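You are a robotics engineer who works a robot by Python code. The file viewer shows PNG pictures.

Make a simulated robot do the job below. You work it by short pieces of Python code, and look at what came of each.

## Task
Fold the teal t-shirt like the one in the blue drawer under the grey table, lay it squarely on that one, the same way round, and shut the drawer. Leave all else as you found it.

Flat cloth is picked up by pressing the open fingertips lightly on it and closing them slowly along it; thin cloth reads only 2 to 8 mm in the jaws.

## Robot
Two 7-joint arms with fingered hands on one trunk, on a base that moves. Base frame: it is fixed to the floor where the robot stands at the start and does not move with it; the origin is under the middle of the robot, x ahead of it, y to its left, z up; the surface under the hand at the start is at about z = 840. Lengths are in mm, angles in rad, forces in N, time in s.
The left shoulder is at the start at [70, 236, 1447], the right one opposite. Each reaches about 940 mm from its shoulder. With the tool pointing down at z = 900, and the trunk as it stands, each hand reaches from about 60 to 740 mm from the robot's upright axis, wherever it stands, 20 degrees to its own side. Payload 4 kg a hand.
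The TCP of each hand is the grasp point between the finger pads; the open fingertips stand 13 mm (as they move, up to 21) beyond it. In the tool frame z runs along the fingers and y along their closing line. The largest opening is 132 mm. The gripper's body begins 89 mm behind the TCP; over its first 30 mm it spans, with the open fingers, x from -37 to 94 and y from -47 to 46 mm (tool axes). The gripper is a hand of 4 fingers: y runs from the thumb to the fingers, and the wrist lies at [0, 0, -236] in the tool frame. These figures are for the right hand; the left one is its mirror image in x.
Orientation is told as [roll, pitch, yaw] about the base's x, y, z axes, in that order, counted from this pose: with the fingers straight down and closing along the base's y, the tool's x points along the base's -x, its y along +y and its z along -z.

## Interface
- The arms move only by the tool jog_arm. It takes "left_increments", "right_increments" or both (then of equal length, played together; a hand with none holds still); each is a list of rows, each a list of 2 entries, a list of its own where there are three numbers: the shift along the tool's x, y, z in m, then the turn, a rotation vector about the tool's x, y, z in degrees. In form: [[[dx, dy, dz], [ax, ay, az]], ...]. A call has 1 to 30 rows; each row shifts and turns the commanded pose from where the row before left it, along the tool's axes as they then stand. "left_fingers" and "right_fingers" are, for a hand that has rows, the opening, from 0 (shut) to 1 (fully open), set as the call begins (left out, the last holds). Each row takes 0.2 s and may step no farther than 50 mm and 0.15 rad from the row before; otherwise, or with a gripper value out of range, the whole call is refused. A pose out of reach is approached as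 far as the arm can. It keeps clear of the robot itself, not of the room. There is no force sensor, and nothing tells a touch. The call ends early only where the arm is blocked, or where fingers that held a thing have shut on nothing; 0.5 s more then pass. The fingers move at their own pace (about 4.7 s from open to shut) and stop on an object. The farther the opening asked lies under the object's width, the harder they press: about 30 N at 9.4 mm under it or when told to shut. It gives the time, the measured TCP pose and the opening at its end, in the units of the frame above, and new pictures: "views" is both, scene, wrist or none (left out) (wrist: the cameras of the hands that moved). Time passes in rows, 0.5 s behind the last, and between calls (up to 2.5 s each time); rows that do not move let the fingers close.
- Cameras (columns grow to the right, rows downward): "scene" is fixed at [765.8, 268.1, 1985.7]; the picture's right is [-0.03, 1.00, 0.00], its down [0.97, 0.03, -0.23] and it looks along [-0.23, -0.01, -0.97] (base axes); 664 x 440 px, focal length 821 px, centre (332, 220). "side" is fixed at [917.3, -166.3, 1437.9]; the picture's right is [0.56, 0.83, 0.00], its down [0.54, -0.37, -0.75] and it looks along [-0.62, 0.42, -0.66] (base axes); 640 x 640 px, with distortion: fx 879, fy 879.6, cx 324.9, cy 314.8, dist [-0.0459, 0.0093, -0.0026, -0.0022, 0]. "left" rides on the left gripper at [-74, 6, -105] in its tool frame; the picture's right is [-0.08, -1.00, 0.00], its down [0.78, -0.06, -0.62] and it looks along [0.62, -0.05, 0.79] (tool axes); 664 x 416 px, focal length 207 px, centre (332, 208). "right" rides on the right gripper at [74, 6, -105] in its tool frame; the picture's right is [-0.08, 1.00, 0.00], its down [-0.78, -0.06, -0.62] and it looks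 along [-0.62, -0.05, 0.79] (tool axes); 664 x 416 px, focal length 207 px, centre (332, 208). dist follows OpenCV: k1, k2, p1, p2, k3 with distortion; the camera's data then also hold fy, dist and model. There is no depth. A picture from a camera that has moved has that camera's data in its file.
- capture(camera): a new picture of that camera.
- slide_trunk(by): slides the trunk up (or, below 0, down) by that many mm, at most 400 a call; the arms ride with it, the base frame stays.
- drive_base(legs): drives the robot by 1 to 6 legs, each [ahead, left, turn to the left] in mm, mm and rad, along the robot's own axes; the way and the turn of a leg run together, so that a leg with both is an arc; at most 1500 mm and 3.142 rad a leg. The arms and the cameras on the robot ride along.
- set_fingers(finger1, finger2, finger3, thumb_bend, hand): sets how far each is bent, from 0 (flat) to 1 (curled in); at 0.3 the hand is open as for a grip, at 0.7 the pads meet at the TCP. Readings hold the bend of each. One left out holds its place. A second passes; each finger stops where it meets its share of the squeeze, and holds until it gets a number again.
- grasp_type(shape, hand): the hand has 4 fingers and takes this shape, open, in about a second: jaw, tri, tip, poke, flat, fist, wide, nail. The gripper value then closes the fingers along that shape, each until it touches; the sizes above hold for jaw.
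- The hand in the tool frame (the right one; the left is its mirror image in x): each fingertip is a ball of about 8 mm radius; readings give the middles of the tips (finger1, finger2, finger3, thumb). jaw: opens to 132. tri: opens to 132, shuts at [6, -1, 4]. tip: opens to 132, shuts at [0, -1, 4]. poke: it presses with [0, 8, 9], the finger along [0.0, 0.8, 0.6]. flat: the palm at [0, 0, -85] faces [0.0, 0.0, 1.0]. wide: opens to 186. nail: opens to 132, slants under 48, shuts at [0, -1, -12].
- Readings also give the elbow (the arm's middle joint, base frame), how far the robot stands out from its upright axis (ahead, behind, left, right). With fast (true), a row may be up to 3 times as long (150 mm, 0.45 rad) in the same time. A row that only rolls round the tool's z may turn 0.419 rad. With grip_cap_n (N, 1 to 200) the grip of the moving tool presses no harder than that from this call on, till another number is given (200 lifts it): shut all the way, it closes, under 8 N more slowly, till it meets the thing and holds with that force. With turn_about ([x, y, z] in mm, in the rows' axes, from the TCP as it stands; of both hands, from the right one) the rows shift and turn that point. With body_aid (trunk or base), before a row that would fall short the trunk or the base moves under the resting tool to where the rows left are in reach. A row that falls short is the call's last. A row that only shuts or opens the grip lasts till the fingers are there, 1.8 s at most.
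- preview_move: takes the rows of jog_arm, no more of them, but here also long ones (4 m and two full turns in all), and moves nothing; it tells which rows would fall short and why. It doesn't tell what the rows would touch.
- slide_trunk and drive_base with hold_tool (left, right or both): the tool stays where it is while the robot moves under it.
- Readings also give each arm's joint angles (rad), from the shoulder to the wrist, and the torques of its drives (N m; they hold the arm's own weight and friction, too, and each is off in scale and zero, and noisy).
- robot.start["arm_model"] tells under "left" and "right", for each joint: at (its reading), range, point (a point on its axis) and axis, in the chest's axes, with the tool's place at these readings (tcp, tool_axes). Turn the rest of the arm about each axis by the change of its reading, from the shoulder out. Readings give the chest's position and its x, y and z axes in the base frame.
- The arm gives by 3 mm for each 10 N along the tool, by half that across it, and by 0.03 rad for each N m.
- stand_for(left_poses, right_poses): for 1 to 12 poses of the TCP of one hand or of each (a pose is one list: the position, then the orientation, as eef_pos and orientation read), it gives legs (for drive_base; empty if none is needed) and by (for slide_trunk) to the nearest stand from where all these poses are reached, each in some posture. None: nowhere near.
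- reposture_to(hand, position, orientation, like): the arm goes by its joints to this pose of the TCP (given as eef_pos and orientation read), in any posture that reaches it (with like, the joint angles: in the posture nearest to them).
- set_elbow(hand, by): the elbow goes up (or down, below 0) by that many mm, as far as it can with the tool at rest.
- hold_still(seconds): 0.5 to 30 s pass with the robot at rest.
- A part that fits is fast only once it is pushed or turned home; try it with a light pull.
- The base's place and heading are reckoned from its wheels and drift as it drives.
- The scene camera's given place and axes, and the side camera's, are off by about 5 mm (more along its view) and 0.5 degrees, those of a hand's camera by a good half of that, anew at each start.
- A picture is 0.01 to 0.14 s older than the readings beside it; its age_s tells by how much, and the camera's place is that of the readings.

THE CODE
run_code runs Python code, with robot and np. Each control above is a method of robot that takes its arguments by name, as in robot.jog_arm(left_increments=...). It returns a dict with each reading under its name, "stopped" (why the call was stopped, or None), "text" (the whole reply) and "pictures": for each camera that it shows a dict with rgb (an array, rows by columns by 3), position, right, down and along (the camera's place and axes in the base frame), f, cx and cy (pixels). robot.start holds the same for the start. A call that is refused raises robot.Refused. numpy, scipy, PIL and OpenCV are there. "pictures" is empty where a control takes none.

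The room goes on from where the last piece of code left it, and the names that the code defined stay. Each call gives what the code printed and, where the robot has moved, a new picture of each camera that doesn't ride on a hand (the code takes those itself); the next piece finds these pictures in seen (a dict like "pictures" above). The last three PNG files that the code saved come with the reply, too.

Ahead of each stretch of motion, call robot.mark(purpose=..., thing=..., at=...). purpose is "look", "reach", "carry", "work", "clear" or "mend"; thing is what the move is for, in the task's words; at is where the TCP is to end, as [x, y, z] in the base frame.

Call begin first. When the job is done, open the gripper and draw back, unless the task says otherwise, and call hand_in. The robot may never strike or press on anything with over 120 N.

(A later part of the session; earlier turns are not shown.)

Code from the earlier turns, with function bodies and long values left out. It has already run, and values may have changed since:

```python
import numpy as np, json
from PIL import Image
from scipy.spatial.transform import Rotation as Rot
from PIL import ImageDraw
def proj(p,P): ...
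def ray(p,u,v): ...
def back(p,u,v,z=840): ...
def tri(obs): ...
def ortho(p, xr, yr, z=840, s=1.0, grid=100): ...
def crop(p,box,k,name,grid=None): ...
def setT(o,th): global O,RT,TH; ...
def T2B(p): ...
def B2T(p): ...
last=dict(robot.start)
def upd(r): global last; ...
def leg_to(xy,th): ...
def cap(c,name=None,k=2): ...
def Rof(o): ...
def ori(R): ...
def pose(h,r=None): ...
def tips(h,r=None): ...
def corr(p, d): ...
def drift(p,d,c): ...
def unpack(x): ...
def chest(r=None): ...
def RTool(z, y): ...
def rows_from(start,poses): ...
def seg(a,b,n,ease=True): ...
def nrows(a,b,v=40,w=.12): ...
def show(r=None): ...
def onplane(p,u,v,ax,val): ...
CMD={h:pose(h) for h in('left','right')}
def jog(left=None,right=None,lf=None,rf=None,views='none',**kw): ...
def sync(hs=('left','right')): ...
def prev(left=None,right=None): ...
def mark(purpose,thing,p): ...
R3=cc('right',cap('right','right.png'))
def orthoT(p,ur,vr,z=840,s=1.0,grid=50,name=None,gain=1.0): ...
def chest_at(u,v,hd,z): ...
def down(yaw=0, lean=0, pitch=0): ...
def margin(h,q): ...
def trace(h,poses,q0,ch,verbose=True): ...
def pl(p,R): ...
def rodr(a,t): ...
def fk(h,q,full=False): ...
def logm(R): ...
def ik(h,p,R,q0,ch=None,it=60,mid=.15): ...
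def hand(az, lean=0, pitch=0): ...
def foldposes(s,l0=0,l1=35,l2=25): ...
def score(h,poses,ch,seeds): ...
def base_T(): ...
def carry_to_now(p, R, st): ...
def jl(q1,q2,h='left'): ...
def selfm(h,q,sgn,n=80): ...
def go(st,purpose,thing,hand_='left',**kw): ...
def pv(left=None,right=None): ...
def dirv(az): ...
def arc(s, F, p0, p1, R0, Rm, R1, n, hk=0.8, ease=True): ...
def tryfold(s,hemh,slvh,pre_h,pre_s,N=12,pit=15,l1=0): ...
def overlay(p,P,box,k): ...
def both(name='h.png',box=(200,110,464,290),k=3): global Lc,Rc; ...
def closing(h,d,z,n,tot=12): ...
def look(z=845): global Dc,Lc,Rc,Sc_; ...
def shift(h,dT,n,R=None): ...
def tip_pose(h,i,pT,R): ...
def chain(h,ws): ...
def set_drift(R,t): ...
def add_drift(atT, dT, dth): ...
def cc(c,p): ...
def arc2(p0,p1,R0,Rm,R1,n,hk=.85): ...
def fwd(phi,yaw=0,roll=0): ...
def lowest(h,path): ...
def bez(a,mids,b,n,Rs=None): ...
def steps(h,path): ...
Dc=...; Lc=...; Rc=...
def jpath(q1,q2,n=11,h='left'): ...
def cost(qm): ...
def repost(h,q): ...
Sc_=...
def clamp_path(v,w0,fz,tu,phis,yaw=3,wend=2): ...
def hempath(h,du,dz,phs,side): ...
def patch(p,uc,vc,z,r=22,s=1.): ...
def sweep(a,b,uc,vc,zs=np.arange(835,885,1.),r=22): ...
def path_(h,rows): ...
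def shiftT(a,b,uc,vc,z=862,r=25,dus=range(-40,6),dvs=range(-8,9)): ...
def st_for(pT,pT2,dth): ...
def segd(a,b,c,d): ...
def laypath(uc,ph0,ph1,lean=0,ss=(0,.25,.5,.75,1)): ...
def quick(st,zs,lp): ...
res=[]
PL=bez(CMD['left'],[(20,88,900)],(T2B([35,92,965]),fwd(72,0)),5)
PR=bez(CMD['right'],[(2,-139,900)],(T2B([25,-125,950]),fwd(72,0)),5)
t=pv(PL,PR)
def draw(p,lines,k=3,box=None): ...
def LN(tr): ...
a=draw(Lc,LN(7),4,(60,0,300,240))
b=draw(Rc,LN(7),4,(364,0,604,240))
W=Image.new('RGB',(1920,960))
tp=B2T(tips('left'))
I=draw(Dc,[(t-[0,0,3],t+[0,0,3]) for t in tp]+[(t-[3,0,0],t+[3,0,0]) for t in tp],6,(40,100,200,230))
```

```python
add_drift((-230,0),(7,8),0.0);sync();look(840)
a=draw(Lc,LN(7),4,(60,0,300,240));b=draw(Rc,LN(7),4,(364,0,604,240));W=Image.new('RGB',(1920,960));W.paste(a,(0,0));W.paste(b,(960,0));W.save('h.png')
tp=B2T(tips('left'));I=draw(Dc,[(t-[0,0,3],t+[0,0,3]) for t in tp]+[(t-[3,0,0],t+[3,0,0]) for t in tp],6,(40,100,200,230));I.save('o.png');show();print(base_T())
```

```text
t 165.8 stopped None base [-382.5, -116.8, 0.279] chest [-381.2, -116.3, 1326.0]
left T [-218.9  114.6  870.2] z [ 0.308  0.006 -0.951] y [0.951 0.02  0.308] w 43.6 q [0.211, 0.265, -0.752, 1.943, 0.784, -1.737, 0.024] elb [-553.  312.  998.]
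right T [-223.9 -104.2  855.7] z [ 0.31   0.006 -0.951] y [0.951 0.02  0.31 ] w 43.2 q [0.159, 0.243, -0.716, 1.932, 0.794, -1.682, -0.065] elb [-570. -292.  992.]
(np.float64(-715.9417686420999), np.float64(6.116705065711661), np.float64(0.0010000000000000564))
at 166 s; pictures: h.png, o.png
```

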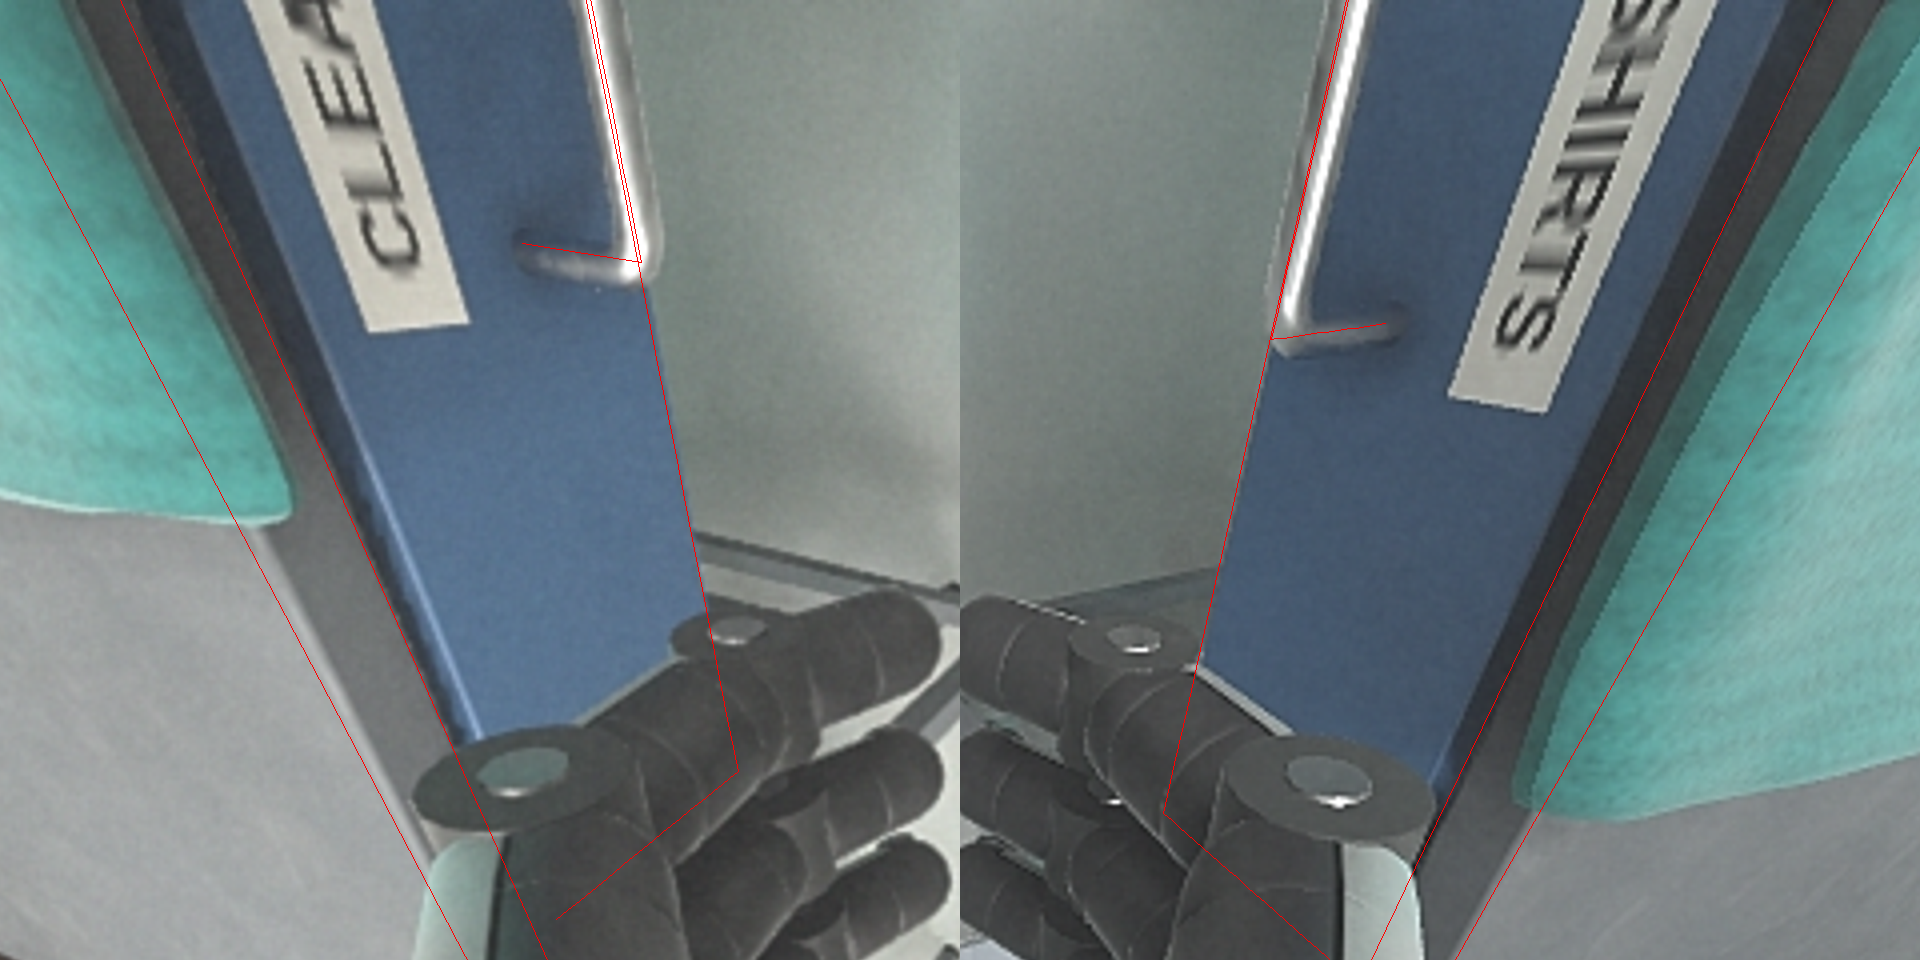

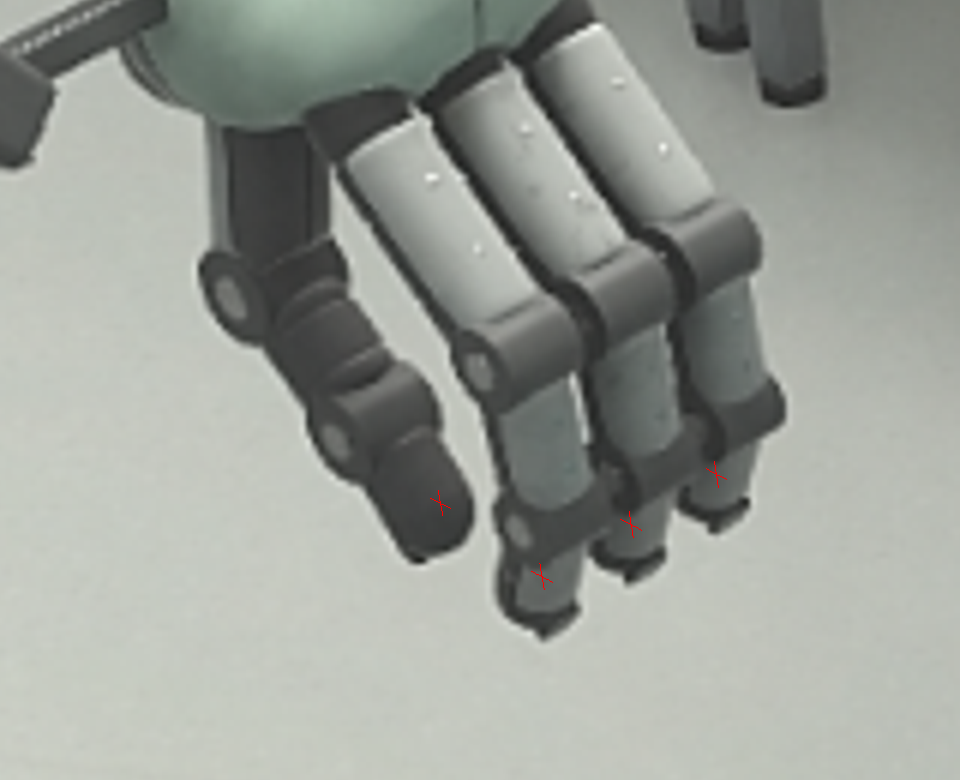

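```python
RH=fwd(30)
PR=bez(CMD['right'],[(-170,-30,810),(-110,-2,778)],(T2B([-44,-2,742]),RH),12,[RH])
PL=bez(CMD['left'],[(-170,115,900)],(T2B([-105,105,915]),fwd(30)),12)
print(steps('left',PL),steps('right',PR));t=pv(PL,PR);print(t)
if 'every row' in t:
    mark('reach','blue drawer (handle)',PR[-1][0])
    jog(PL,PR);show();look(840)
    print(B2T(tips('right')))
```

```text
(np.float64(11.8), np.float64(0.07)) (np.float64(23.3), np.float64(0.07))
every row is in reach
left err(T) [-0.3 -0.2 -0.7] rot [-0.003  0.002  0.004]
right err(T) [ 0.9 -0.  -1.1] rot [-0.004  0.005 -0.   ]
t 169.5 stopped None base [-382.5, -116.8, 0.279] chest [-380.9, -115.6, 1325.7]
left T [-105.3  104.8  914.3] z [ 0.865  0.002 -0.502] y [0.502 0.005 0.865] w 43.6 q [0.168, 0.314, -0.846, 1.85, 0.768, -0.869, 0.159] elb [-571.  326.  997.]
right T [-43.1  -2.  740.9] z [ 0.863 -0.002 -0.504] y [0.504 0.003 0.863] w 43.2 q [0.312, -0.113, -0.752, 0.902, 0.578, -0.318, 0.356] elb [-521. -169. 1007.]
[[-24.216  21.354 763.683]
 [-22.998  -1.148 763.29 ]
 [-23.916 -24.546 763.802]
 [-54.929  -2.043 712.807]]
at 170 s; pictures: scene, side, h.png, o.png
```

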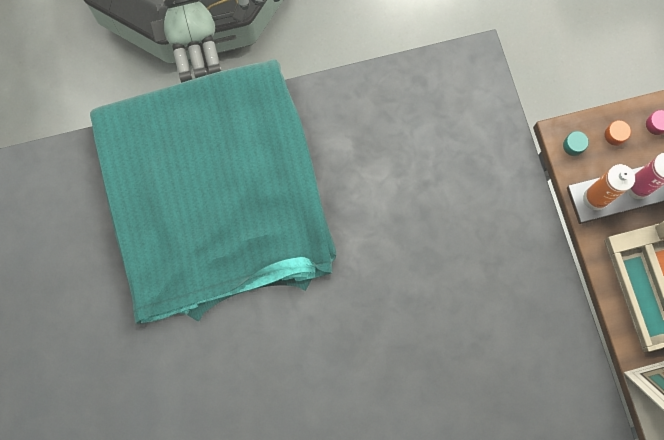

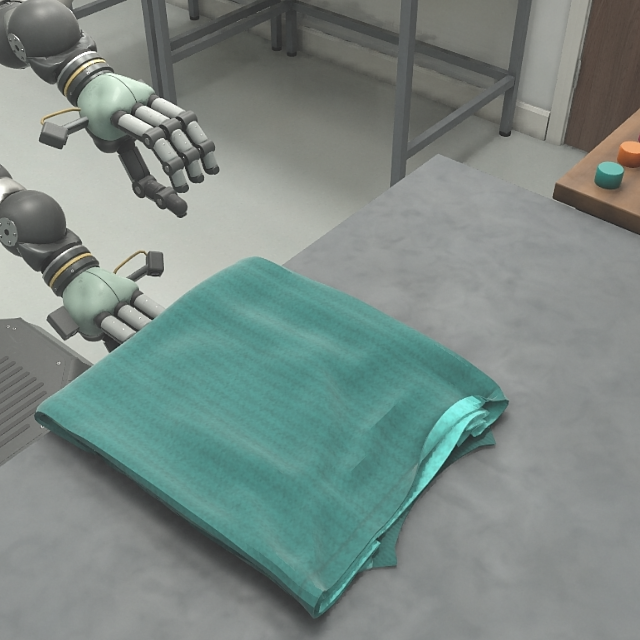

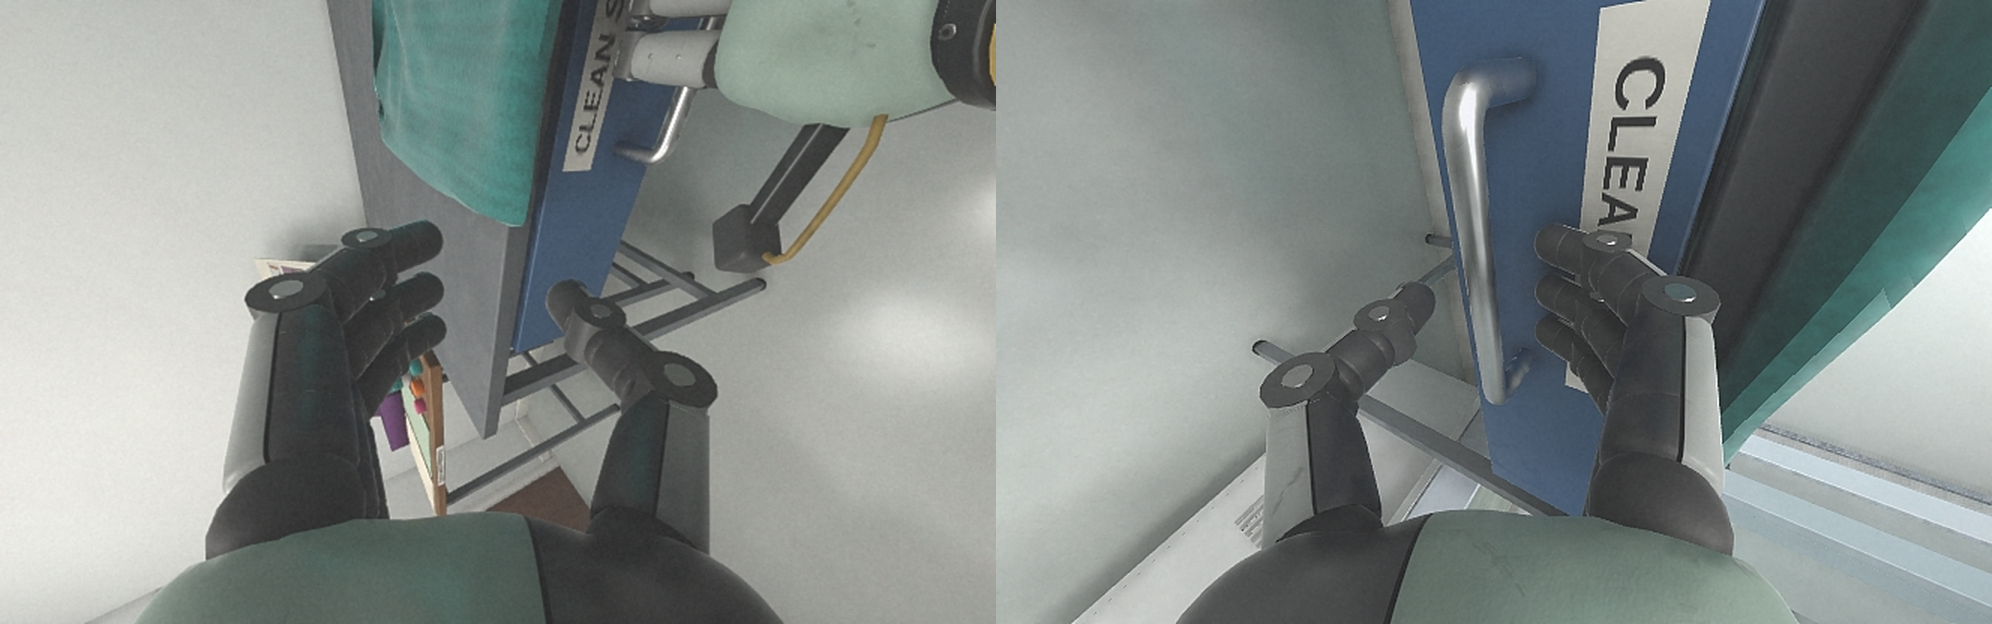

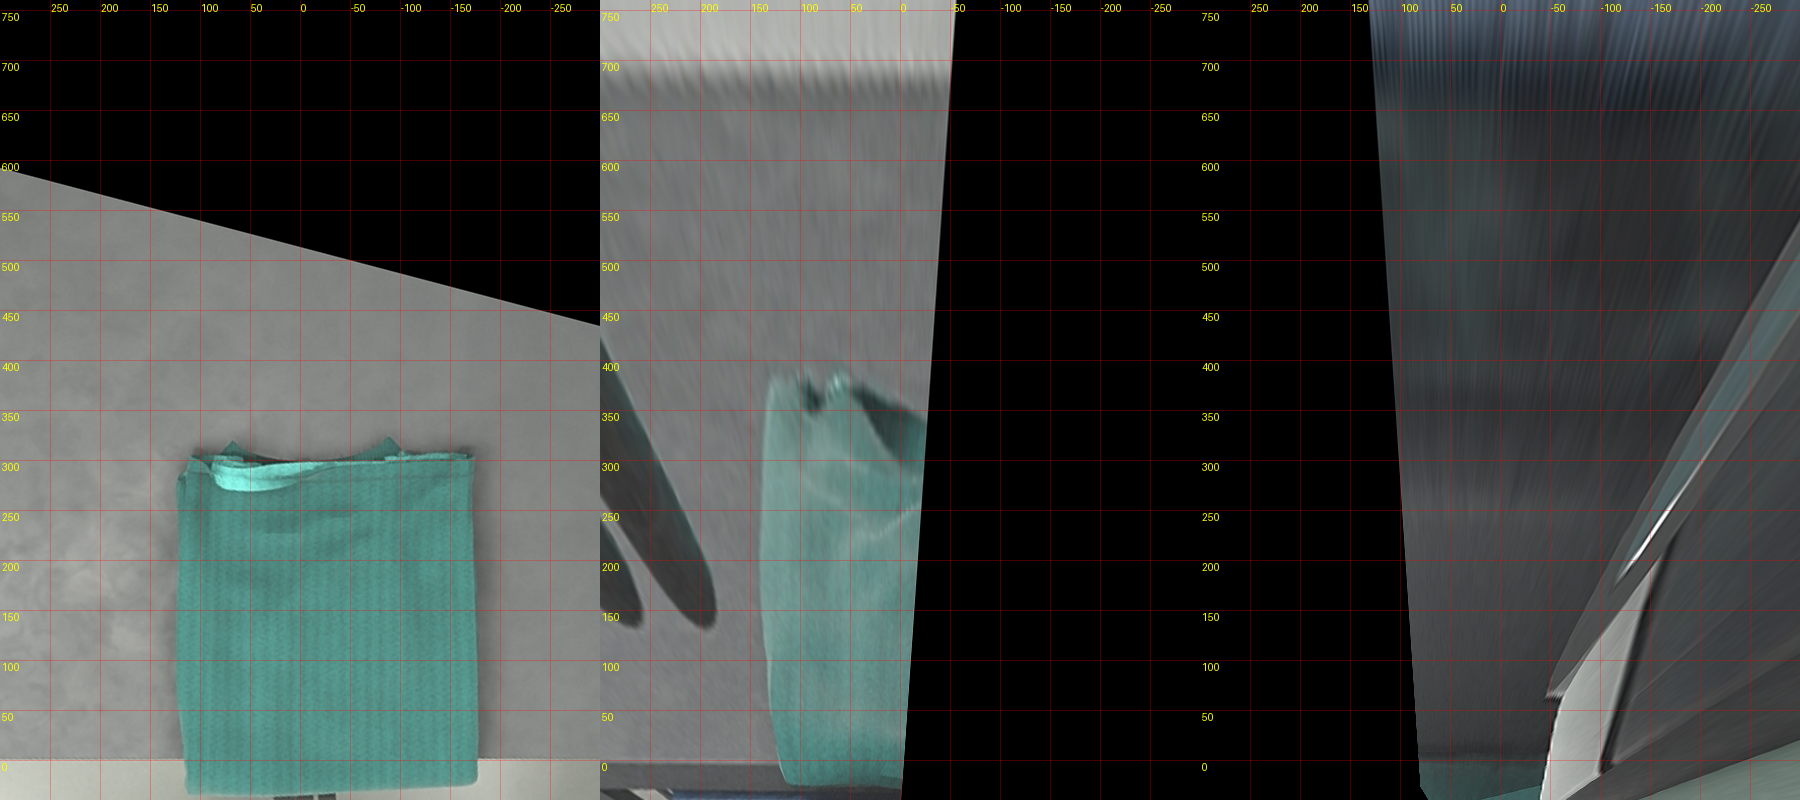

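```python
mark('reach','blue drawer (handle)',CMD['right'][0])
jog(right=[CMD['right']],rf=0);show()
PR=seg((T2B([-44,-2,739.5]),RH),(T2B([-388,-2,739]),RH),13)
print(steps('right',PR));t=pv(right=PR+seg(PR[-1],(T2B([-462,-2,739]),RH),3));print(t)
if 'every row' in t and last['right_grip_width']>3:
    mark('work','blue drawer (pull open)',T2B([-455,-2,739]))
    jog(right=PR);show();print(last['right_joint torques'],last['right_fingertips']);look(725)
    W=Image.new('RGB',(1800,900))
    W.paste(orthoT(Sc_,(-480,120),(-300,300),z=722,s=.67,gain=1.2),(0,0));W.paste(orthoT(Dc,(-480,120),(-300,300),z=722,s=.67,gain=1.2),(900,0));W.save('o.png')
```

```text
right err(T) [ 1.4 -0.8 -6.7] rot [-0.003  0.008  0.001]
t 172.0 stopped None base [-382.5, -116.8, 0.279] chest [-379.0, -114.8, 1325.7]
left T [-104.4  105.3  913.6] z [ 0.864  0.001 -0.503] y [0.503 0.004 0.864] w 43.6 q [0.166, 0.314, -0.848, 1.854, 0.771, -0.869, 0.155] elb [-571.  327.  996.]
right T [-42.6  -2.8 735.3] z [ 0.862 -0.001 -0.507] y [0.507 0.003 0.862] w 1.2 q [0.314, -0.115, -0.752, 0.887, 0.574, -0.309, 0.361] elb [-520. -169. 1007.]
(np.float64(31.7), np.float64(0.0))
every row is in reach
at 172 s; pictures: scene, side
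```

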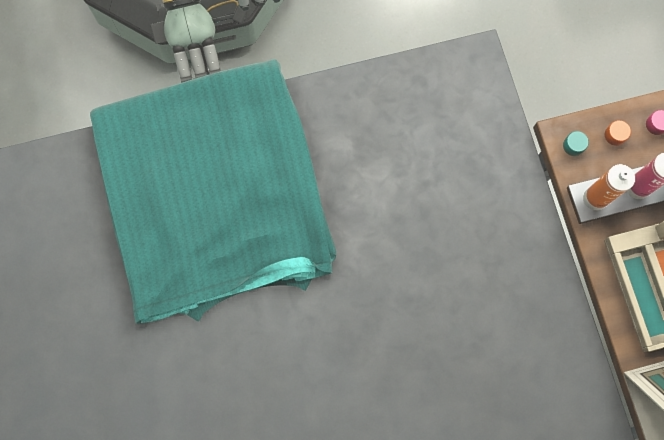

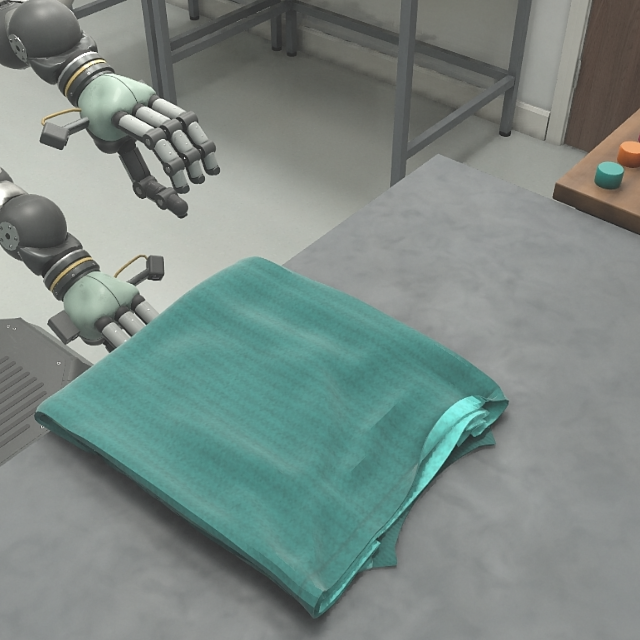

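```python
Rc=cc('right',cap('right'));print(last['right_fingertips'],last['right_bend']);print(B2T(tips('right')))
a=crop(Rc,(220,20,460,300),4,None);b=crop(R3,(220,20,460,300),4,None);W=Image.new('RGB',(1920,1120));W.paste(a,(0,0));W.paste(b,(960,0));W.save('h.png')
```

```text
[[23.4, 1.3, 2.2], [-0.2, 5.7, 5.8], [-23.0, 1.6, 2.0], [0.9, -5.1, 0.9]] [0.74, 0.71, 0.73, 0.71]
[[-40.102  20.6   735.235]
 [-34.749  -2.99  737.272]
 [-40.085 -25.799 735.734]
 [-44.45   -1.918 730.445]]
at 172 s; pictures: h.png
```

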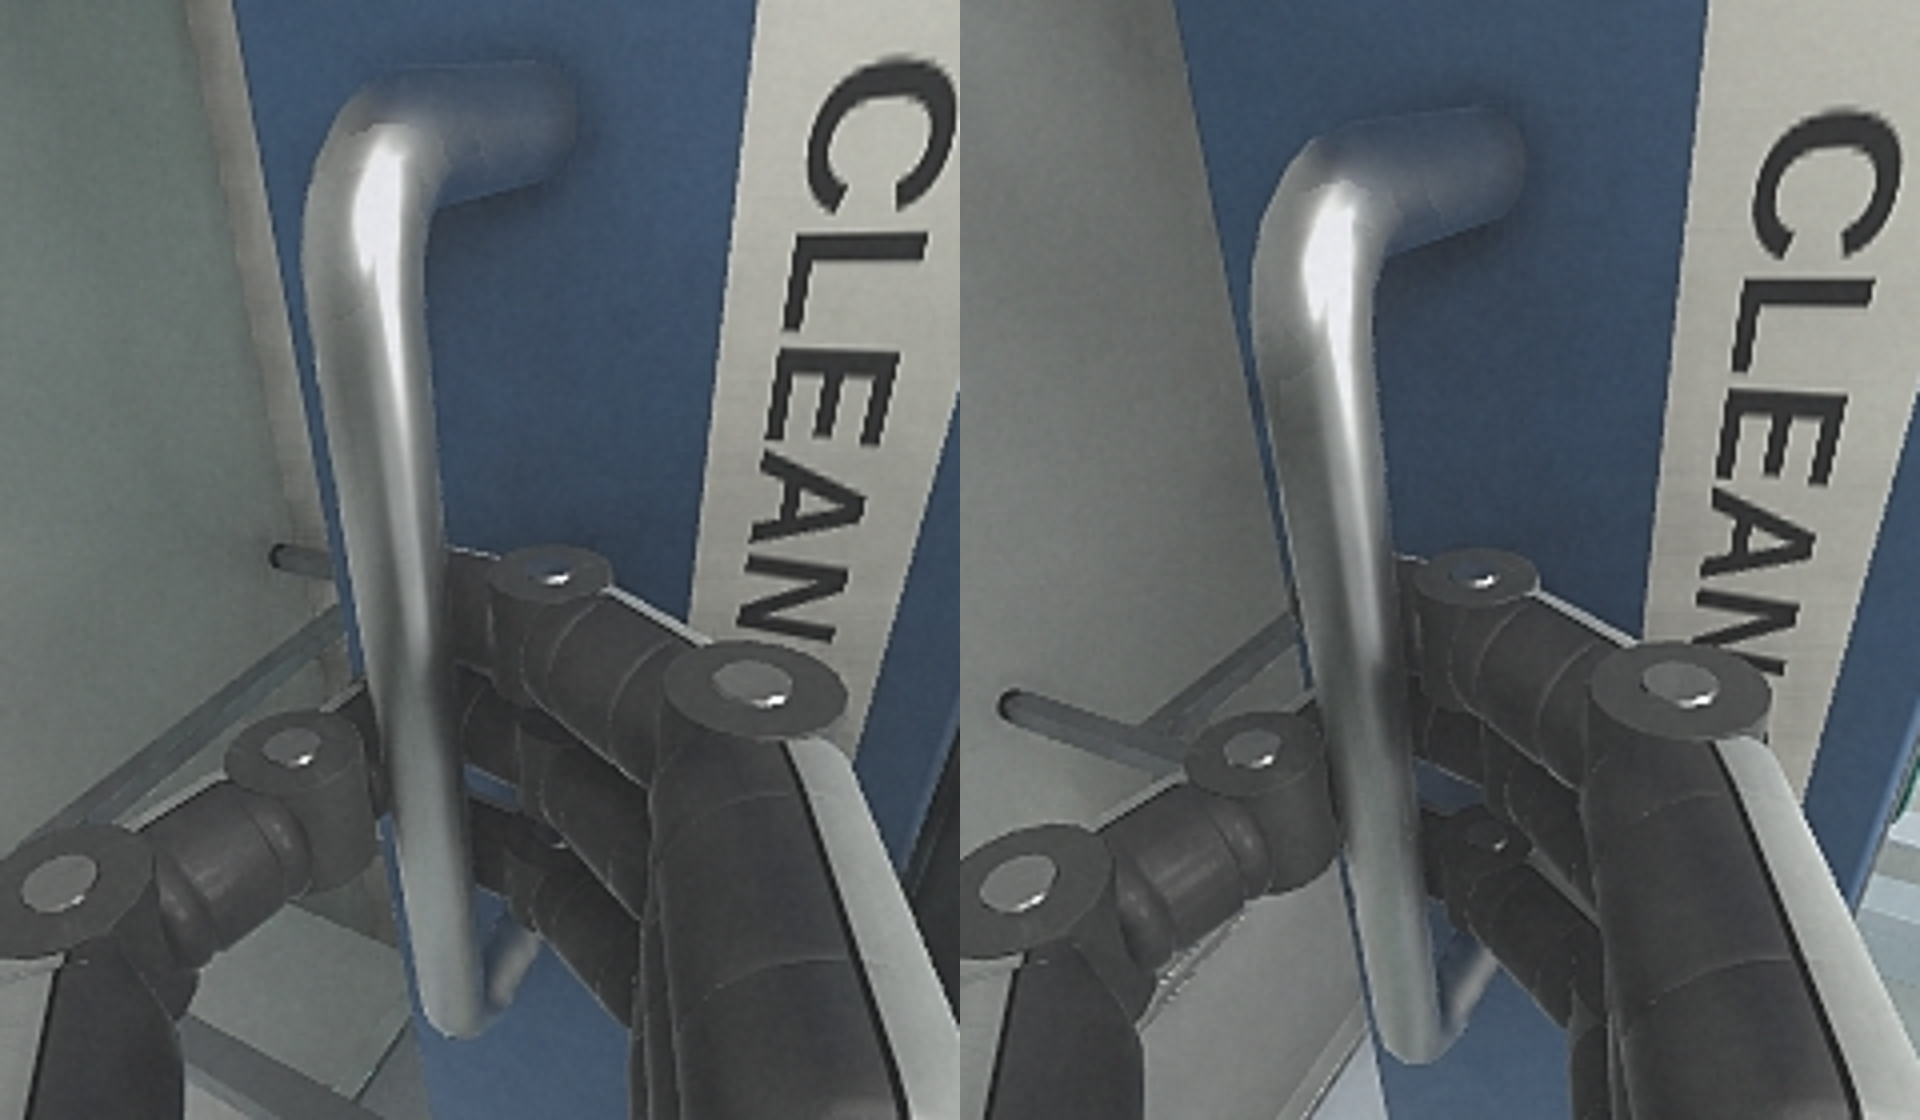

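```python
PR=seg((T2B([-43,-2.5,737]),RH),(T2B([-385,-2.5,737]),RH),13)
print(steps('right',PR))
mark('work','blue drawer (pull open)',T2B([-450,-2,737]))
jog(right=PR);show();print(last['right_joint torques'],last['right_fingertips']);look(725)
def drw(z=722,name='o.png',g=1.2):
    W=Image.new('RGB',(1800,900))
    W.paste(orthoT(Sc_,(-480,120),(-300,300),z=z,s=.667,gain=g),(0,0));W.paste(orthoT(Dc,(-480,120),(-300,300),z=z,s=.667,gain=g),(900,0));W.save(name)
drw()
```

```text
(np.float64(31.5), np.float64(0.0))
right err(T) [ 1.6 -0.3 -3.3] rot [-0.004  0.003  0.005]
t 175.1 stopped None base [-382.5, -116.8, 0.279] chest [-382.3, -116.2, 1325.9]
left T [-105.8  104.8  914.5] z [ 0.865  0.001 -0.501] y [0.501 0.004 0.865] w 43.6 q [0.168, 0.312, -0.846, 1.847, 0.764, -0.869, 0.161] elb [-570.  326.  997.]
right T [-383.4   -2.8  733.7] z [ 0.864  0.002 -0.503] y [0.503 0.006 0.864] w 0.0 q [-0.37, 0.122, -1.077, 1.538, 1.051, -0.138, 0.148] elb [-760. -245.  996.]
[-0.54, -5.48, -1.86, 11.84, 0.85, 1.46, 0.01] [[23.0, -4.2, 0.0], [0.8, 7.4, 5.1], [-23.0, -3.3, 1.1], [-0.2, -1.9, -0.4]]
at 175 s; pictures: scene, side, h.png, o.png
```

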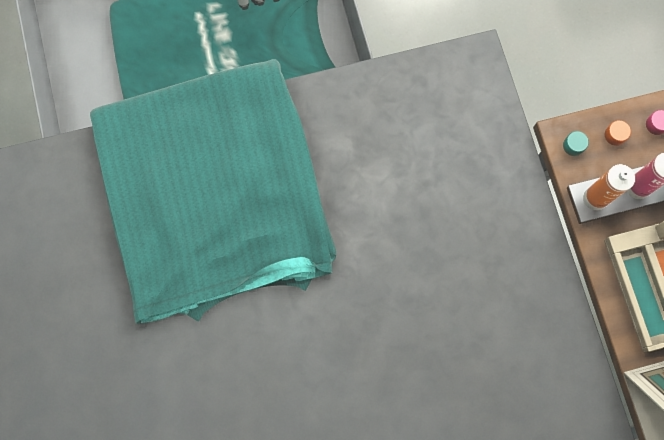

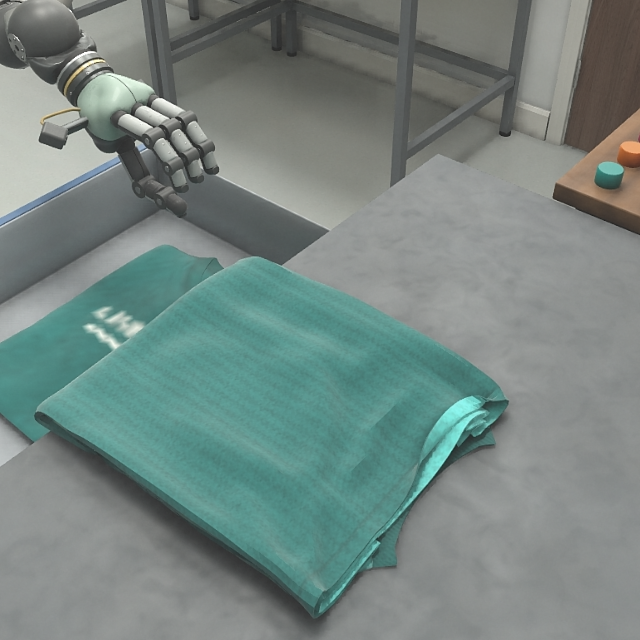

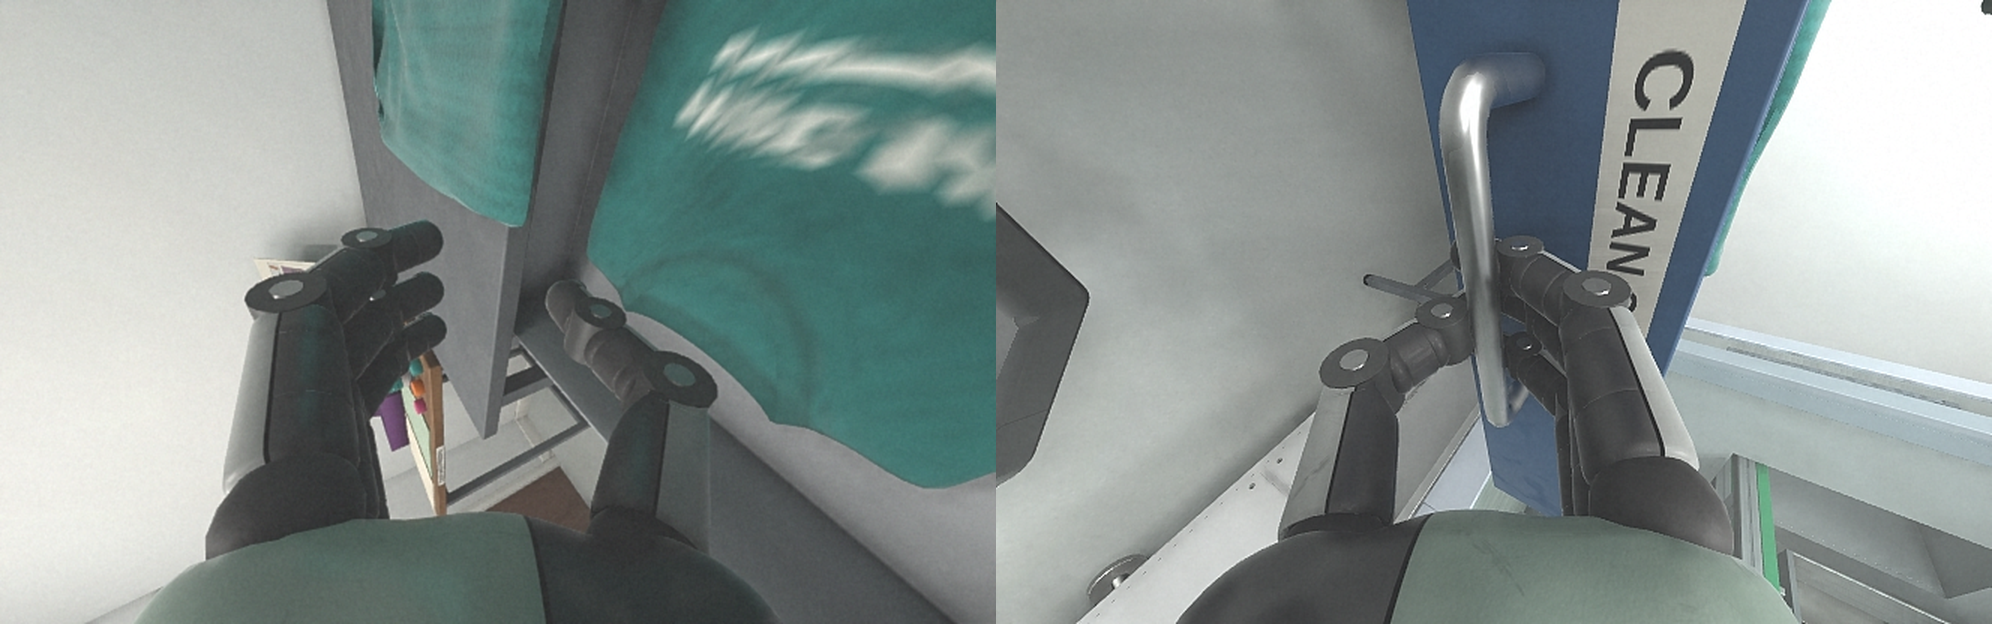

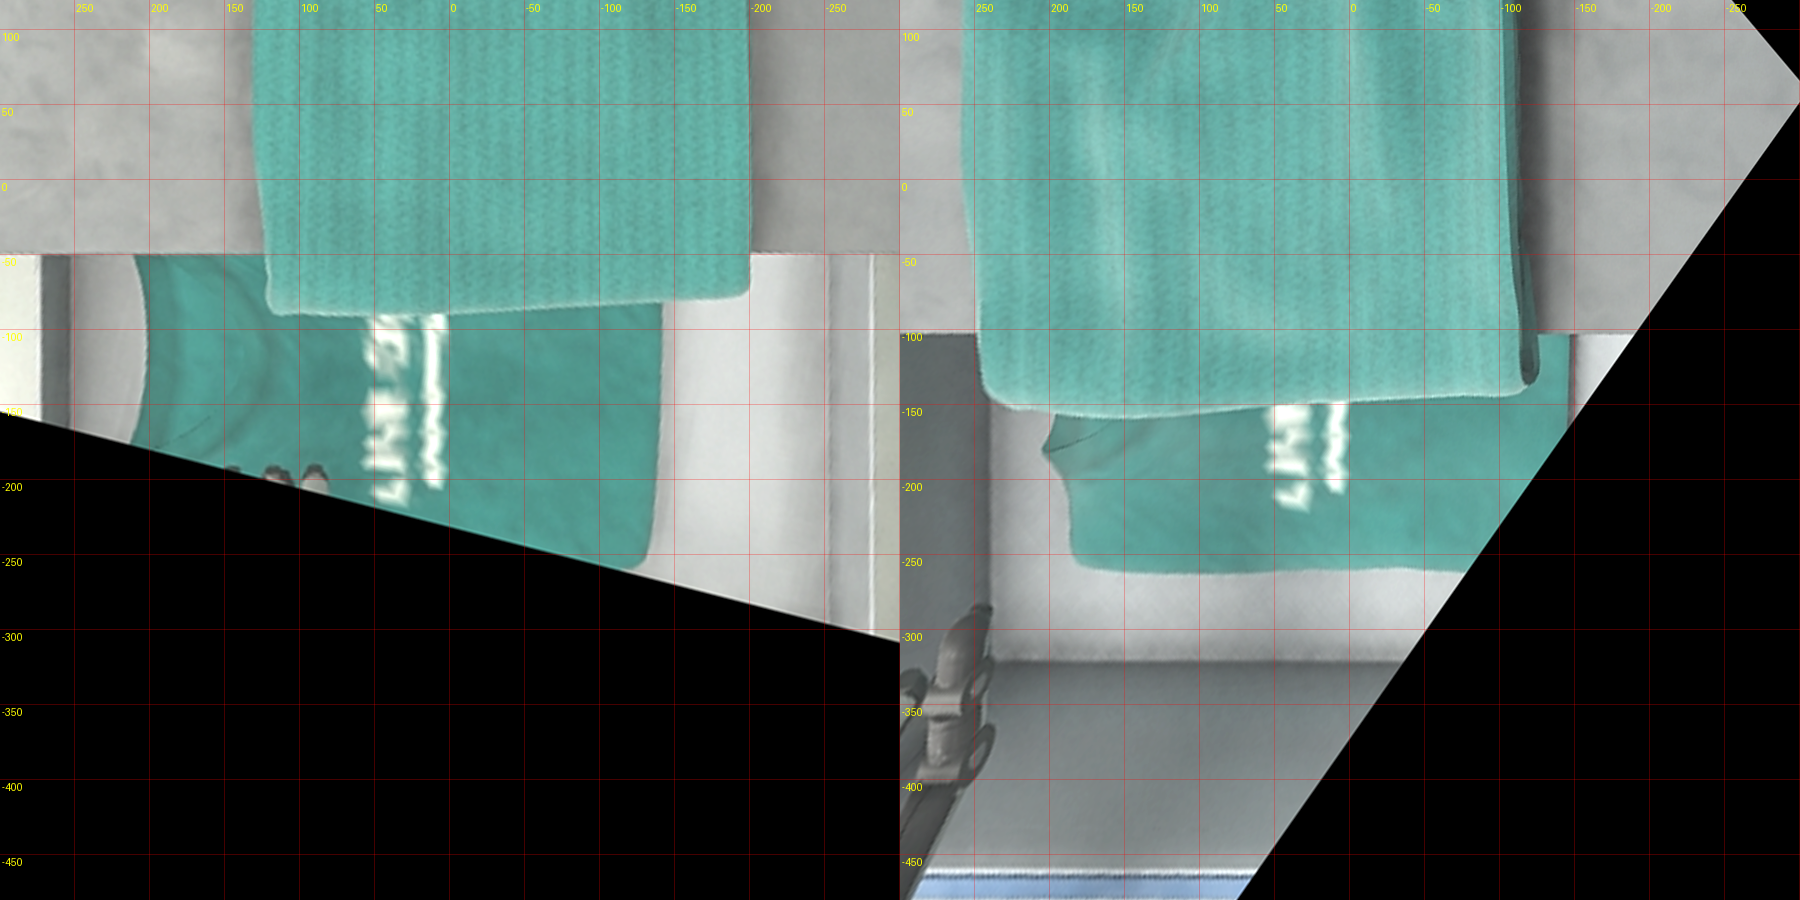

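```python
orthoT(Lc,(-250,150),(-150,300),z=715,s=.5,gain=1.6,name='a.png')
u_=-385
for k in range(7):
    u_-=10
    jog(right=[(T2B([u_,-2.5,736]),RH)])
    e=(RT.T@(pose('right')[0]-CMD['right'][0]))
    print(u_,e.round(1),last['right_joint torques'],last['right_fingertips'],last['right_grip_width'])
    if e[0]>3.2 or last['stopped'] or last['right_fingertips'][0][1]>1:break
look(725);drw()
```

```text
right err(T) [ 2.3 -0.1 -2.6] rot [-0.002  0.002  0.005]
-395 [ 2.3 -0.1 -2.6] [-1.1, -5.57, -2.75, 11.54, 0.43, 1.3, -0.01] [[23.0, -4.2, 0.0], [0.8, 7.4, 5.1], [-22.8, -4.1, 0.9], [-0.2, -1.9, -0.4]] 0.0
right err(T) [ 2.5 -0.1 -2.7] rot [-0.002  0.001  0.003]
-405 [ 2.5 -0.1 -2.7] [-2.24, -5.54, -3.15, 11.11, 0.19, 1.26, -0.01] [[23.0, -4.2, 0.0], [0.8, 7.4, 5.1], [-22.8, -4.1, 0.9], [-0.2, -1.9, -0.4]] 0.0
right err(T) [ 2.   0.  -2.6] rot [-0.002  0.001  0.003]
-415 [ 2.   0.  -2.6] [-2.25, -5.36, -3.01, 12.08, 0.8, 1.47, 0.04] [[24.3, -5.2, 0.9], [0.8, 7.4, 5.1], [-22.8, -4.1, 0.9], [-0.2, -1.9, -0.4]] 0.0
right err(T) [ 9.  -0.2 -2.7] rot [-0.002  0.     0.001]
-425 [ 9.  -0.2 -2.7] [-7.57, -3.7, -5.93, 8.85, 0.35, 0.69, 0.07] [[23.3, -3.2, 1.3], [0.8, 7.4, 5.1], [-23.7, -3.4, 1.8], [-0.2, -1.9, -0.4]] 0.0
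at 178 s; pictures: scene, side, a.png, h.png, o.png
```

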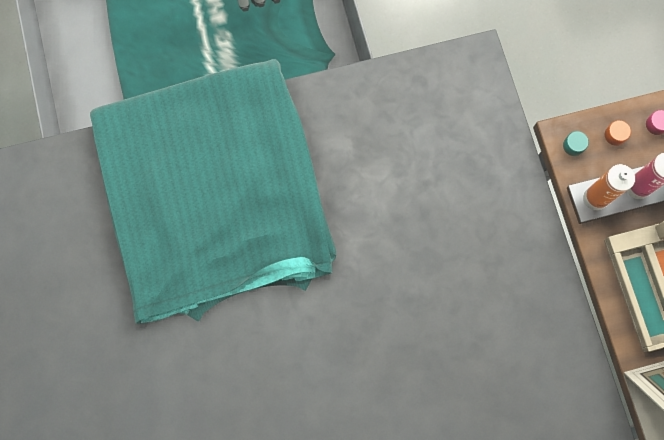

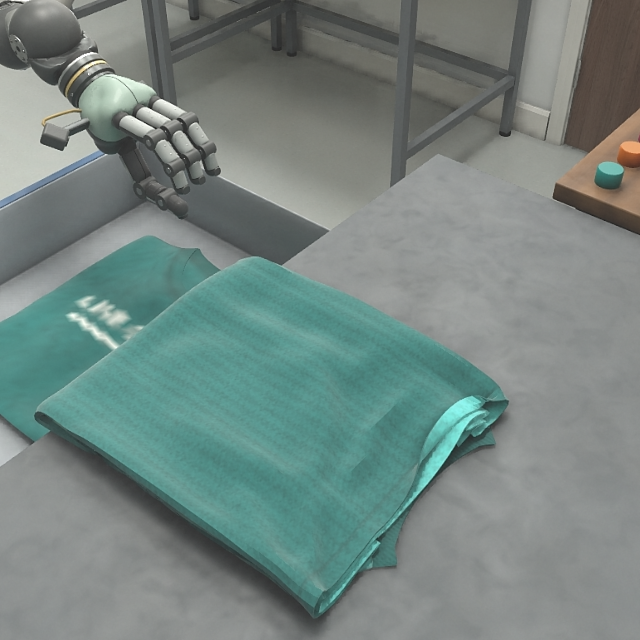

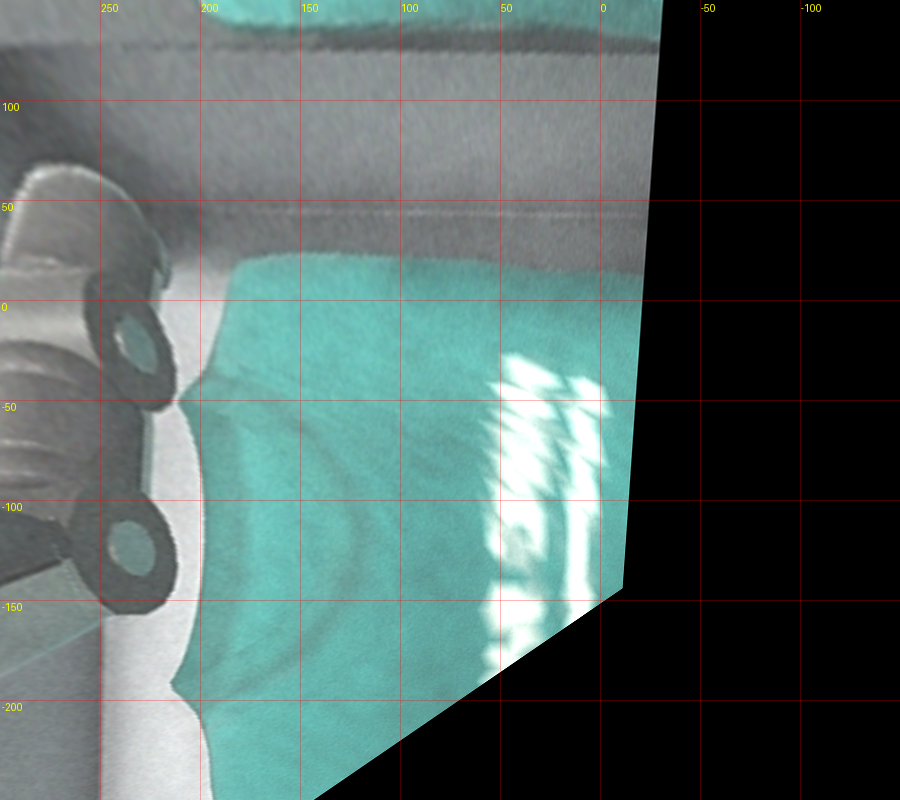

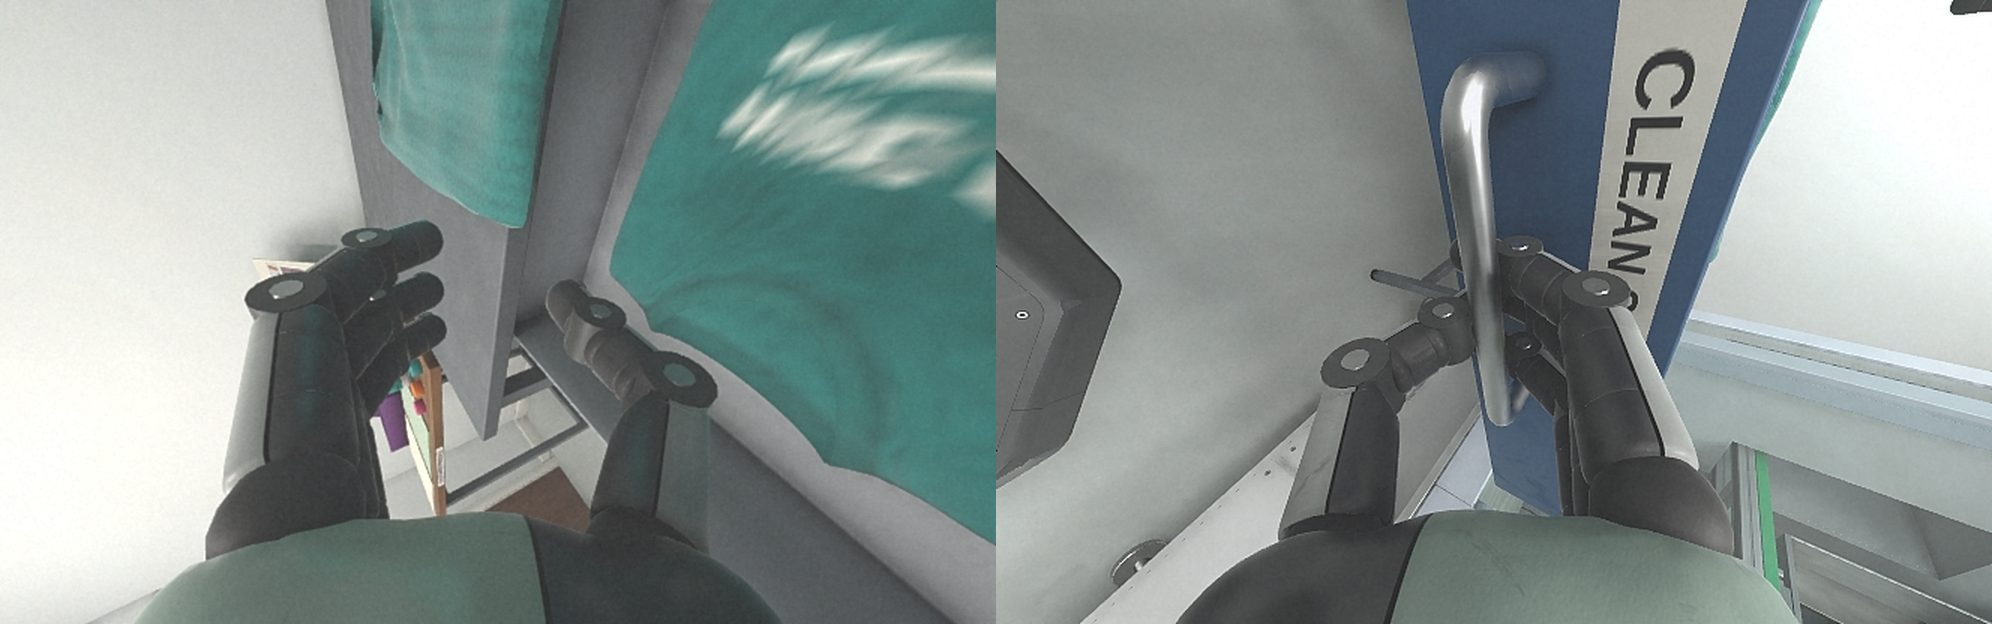

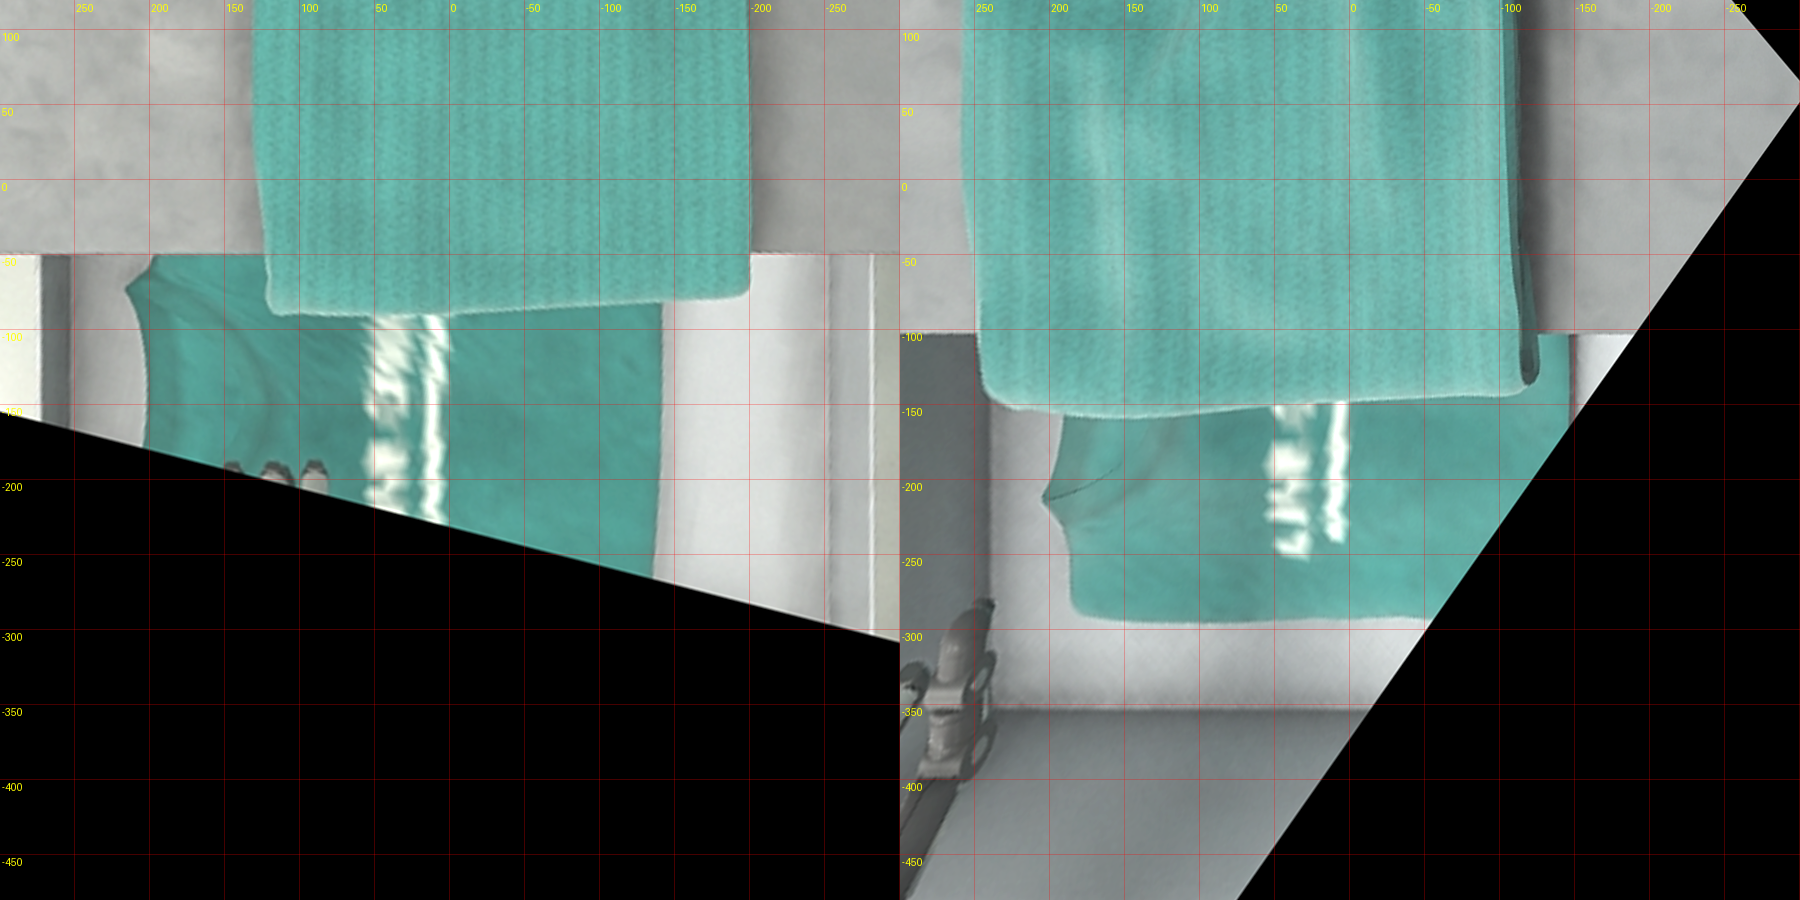

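```python
Lm,Sm,Dm=Lc,Sc_,Dc
W=Image.new('RGB',(1900,1000))
W.paste(orthoT(Lm,(-340,60),(-60,300),z=715,s=.4,gain=1.5,grid=25),(0,0));W.paste(orthoT(Lm,(-340,60),(-60,300),z=705,s=.4,gain=1.5,grid=25),(950,0));W.save('a.png')
W=Image.new('RGB',(1900,1000))
W.paste(orthoT(Sm,(-340,60),(-60,300),z=715,s=.4,gain=1.5,grid=25),(0,0));W.paste(orthoT(Dm,(-340,60),(-60,300),z=715,s=.4,gain=1.5,grid=25),(950,0));W.save('b.png')
print(B2T(Lm['position']),B2T(Sm['position']),B2T(Dm['position']))
```

```text
[-193.031   27.45   969.467] [ 494.506   47.186 1995.708] [ 520.729 -422.347 1439.72 ]
at 178 s; pictures: a.png, b.png
```

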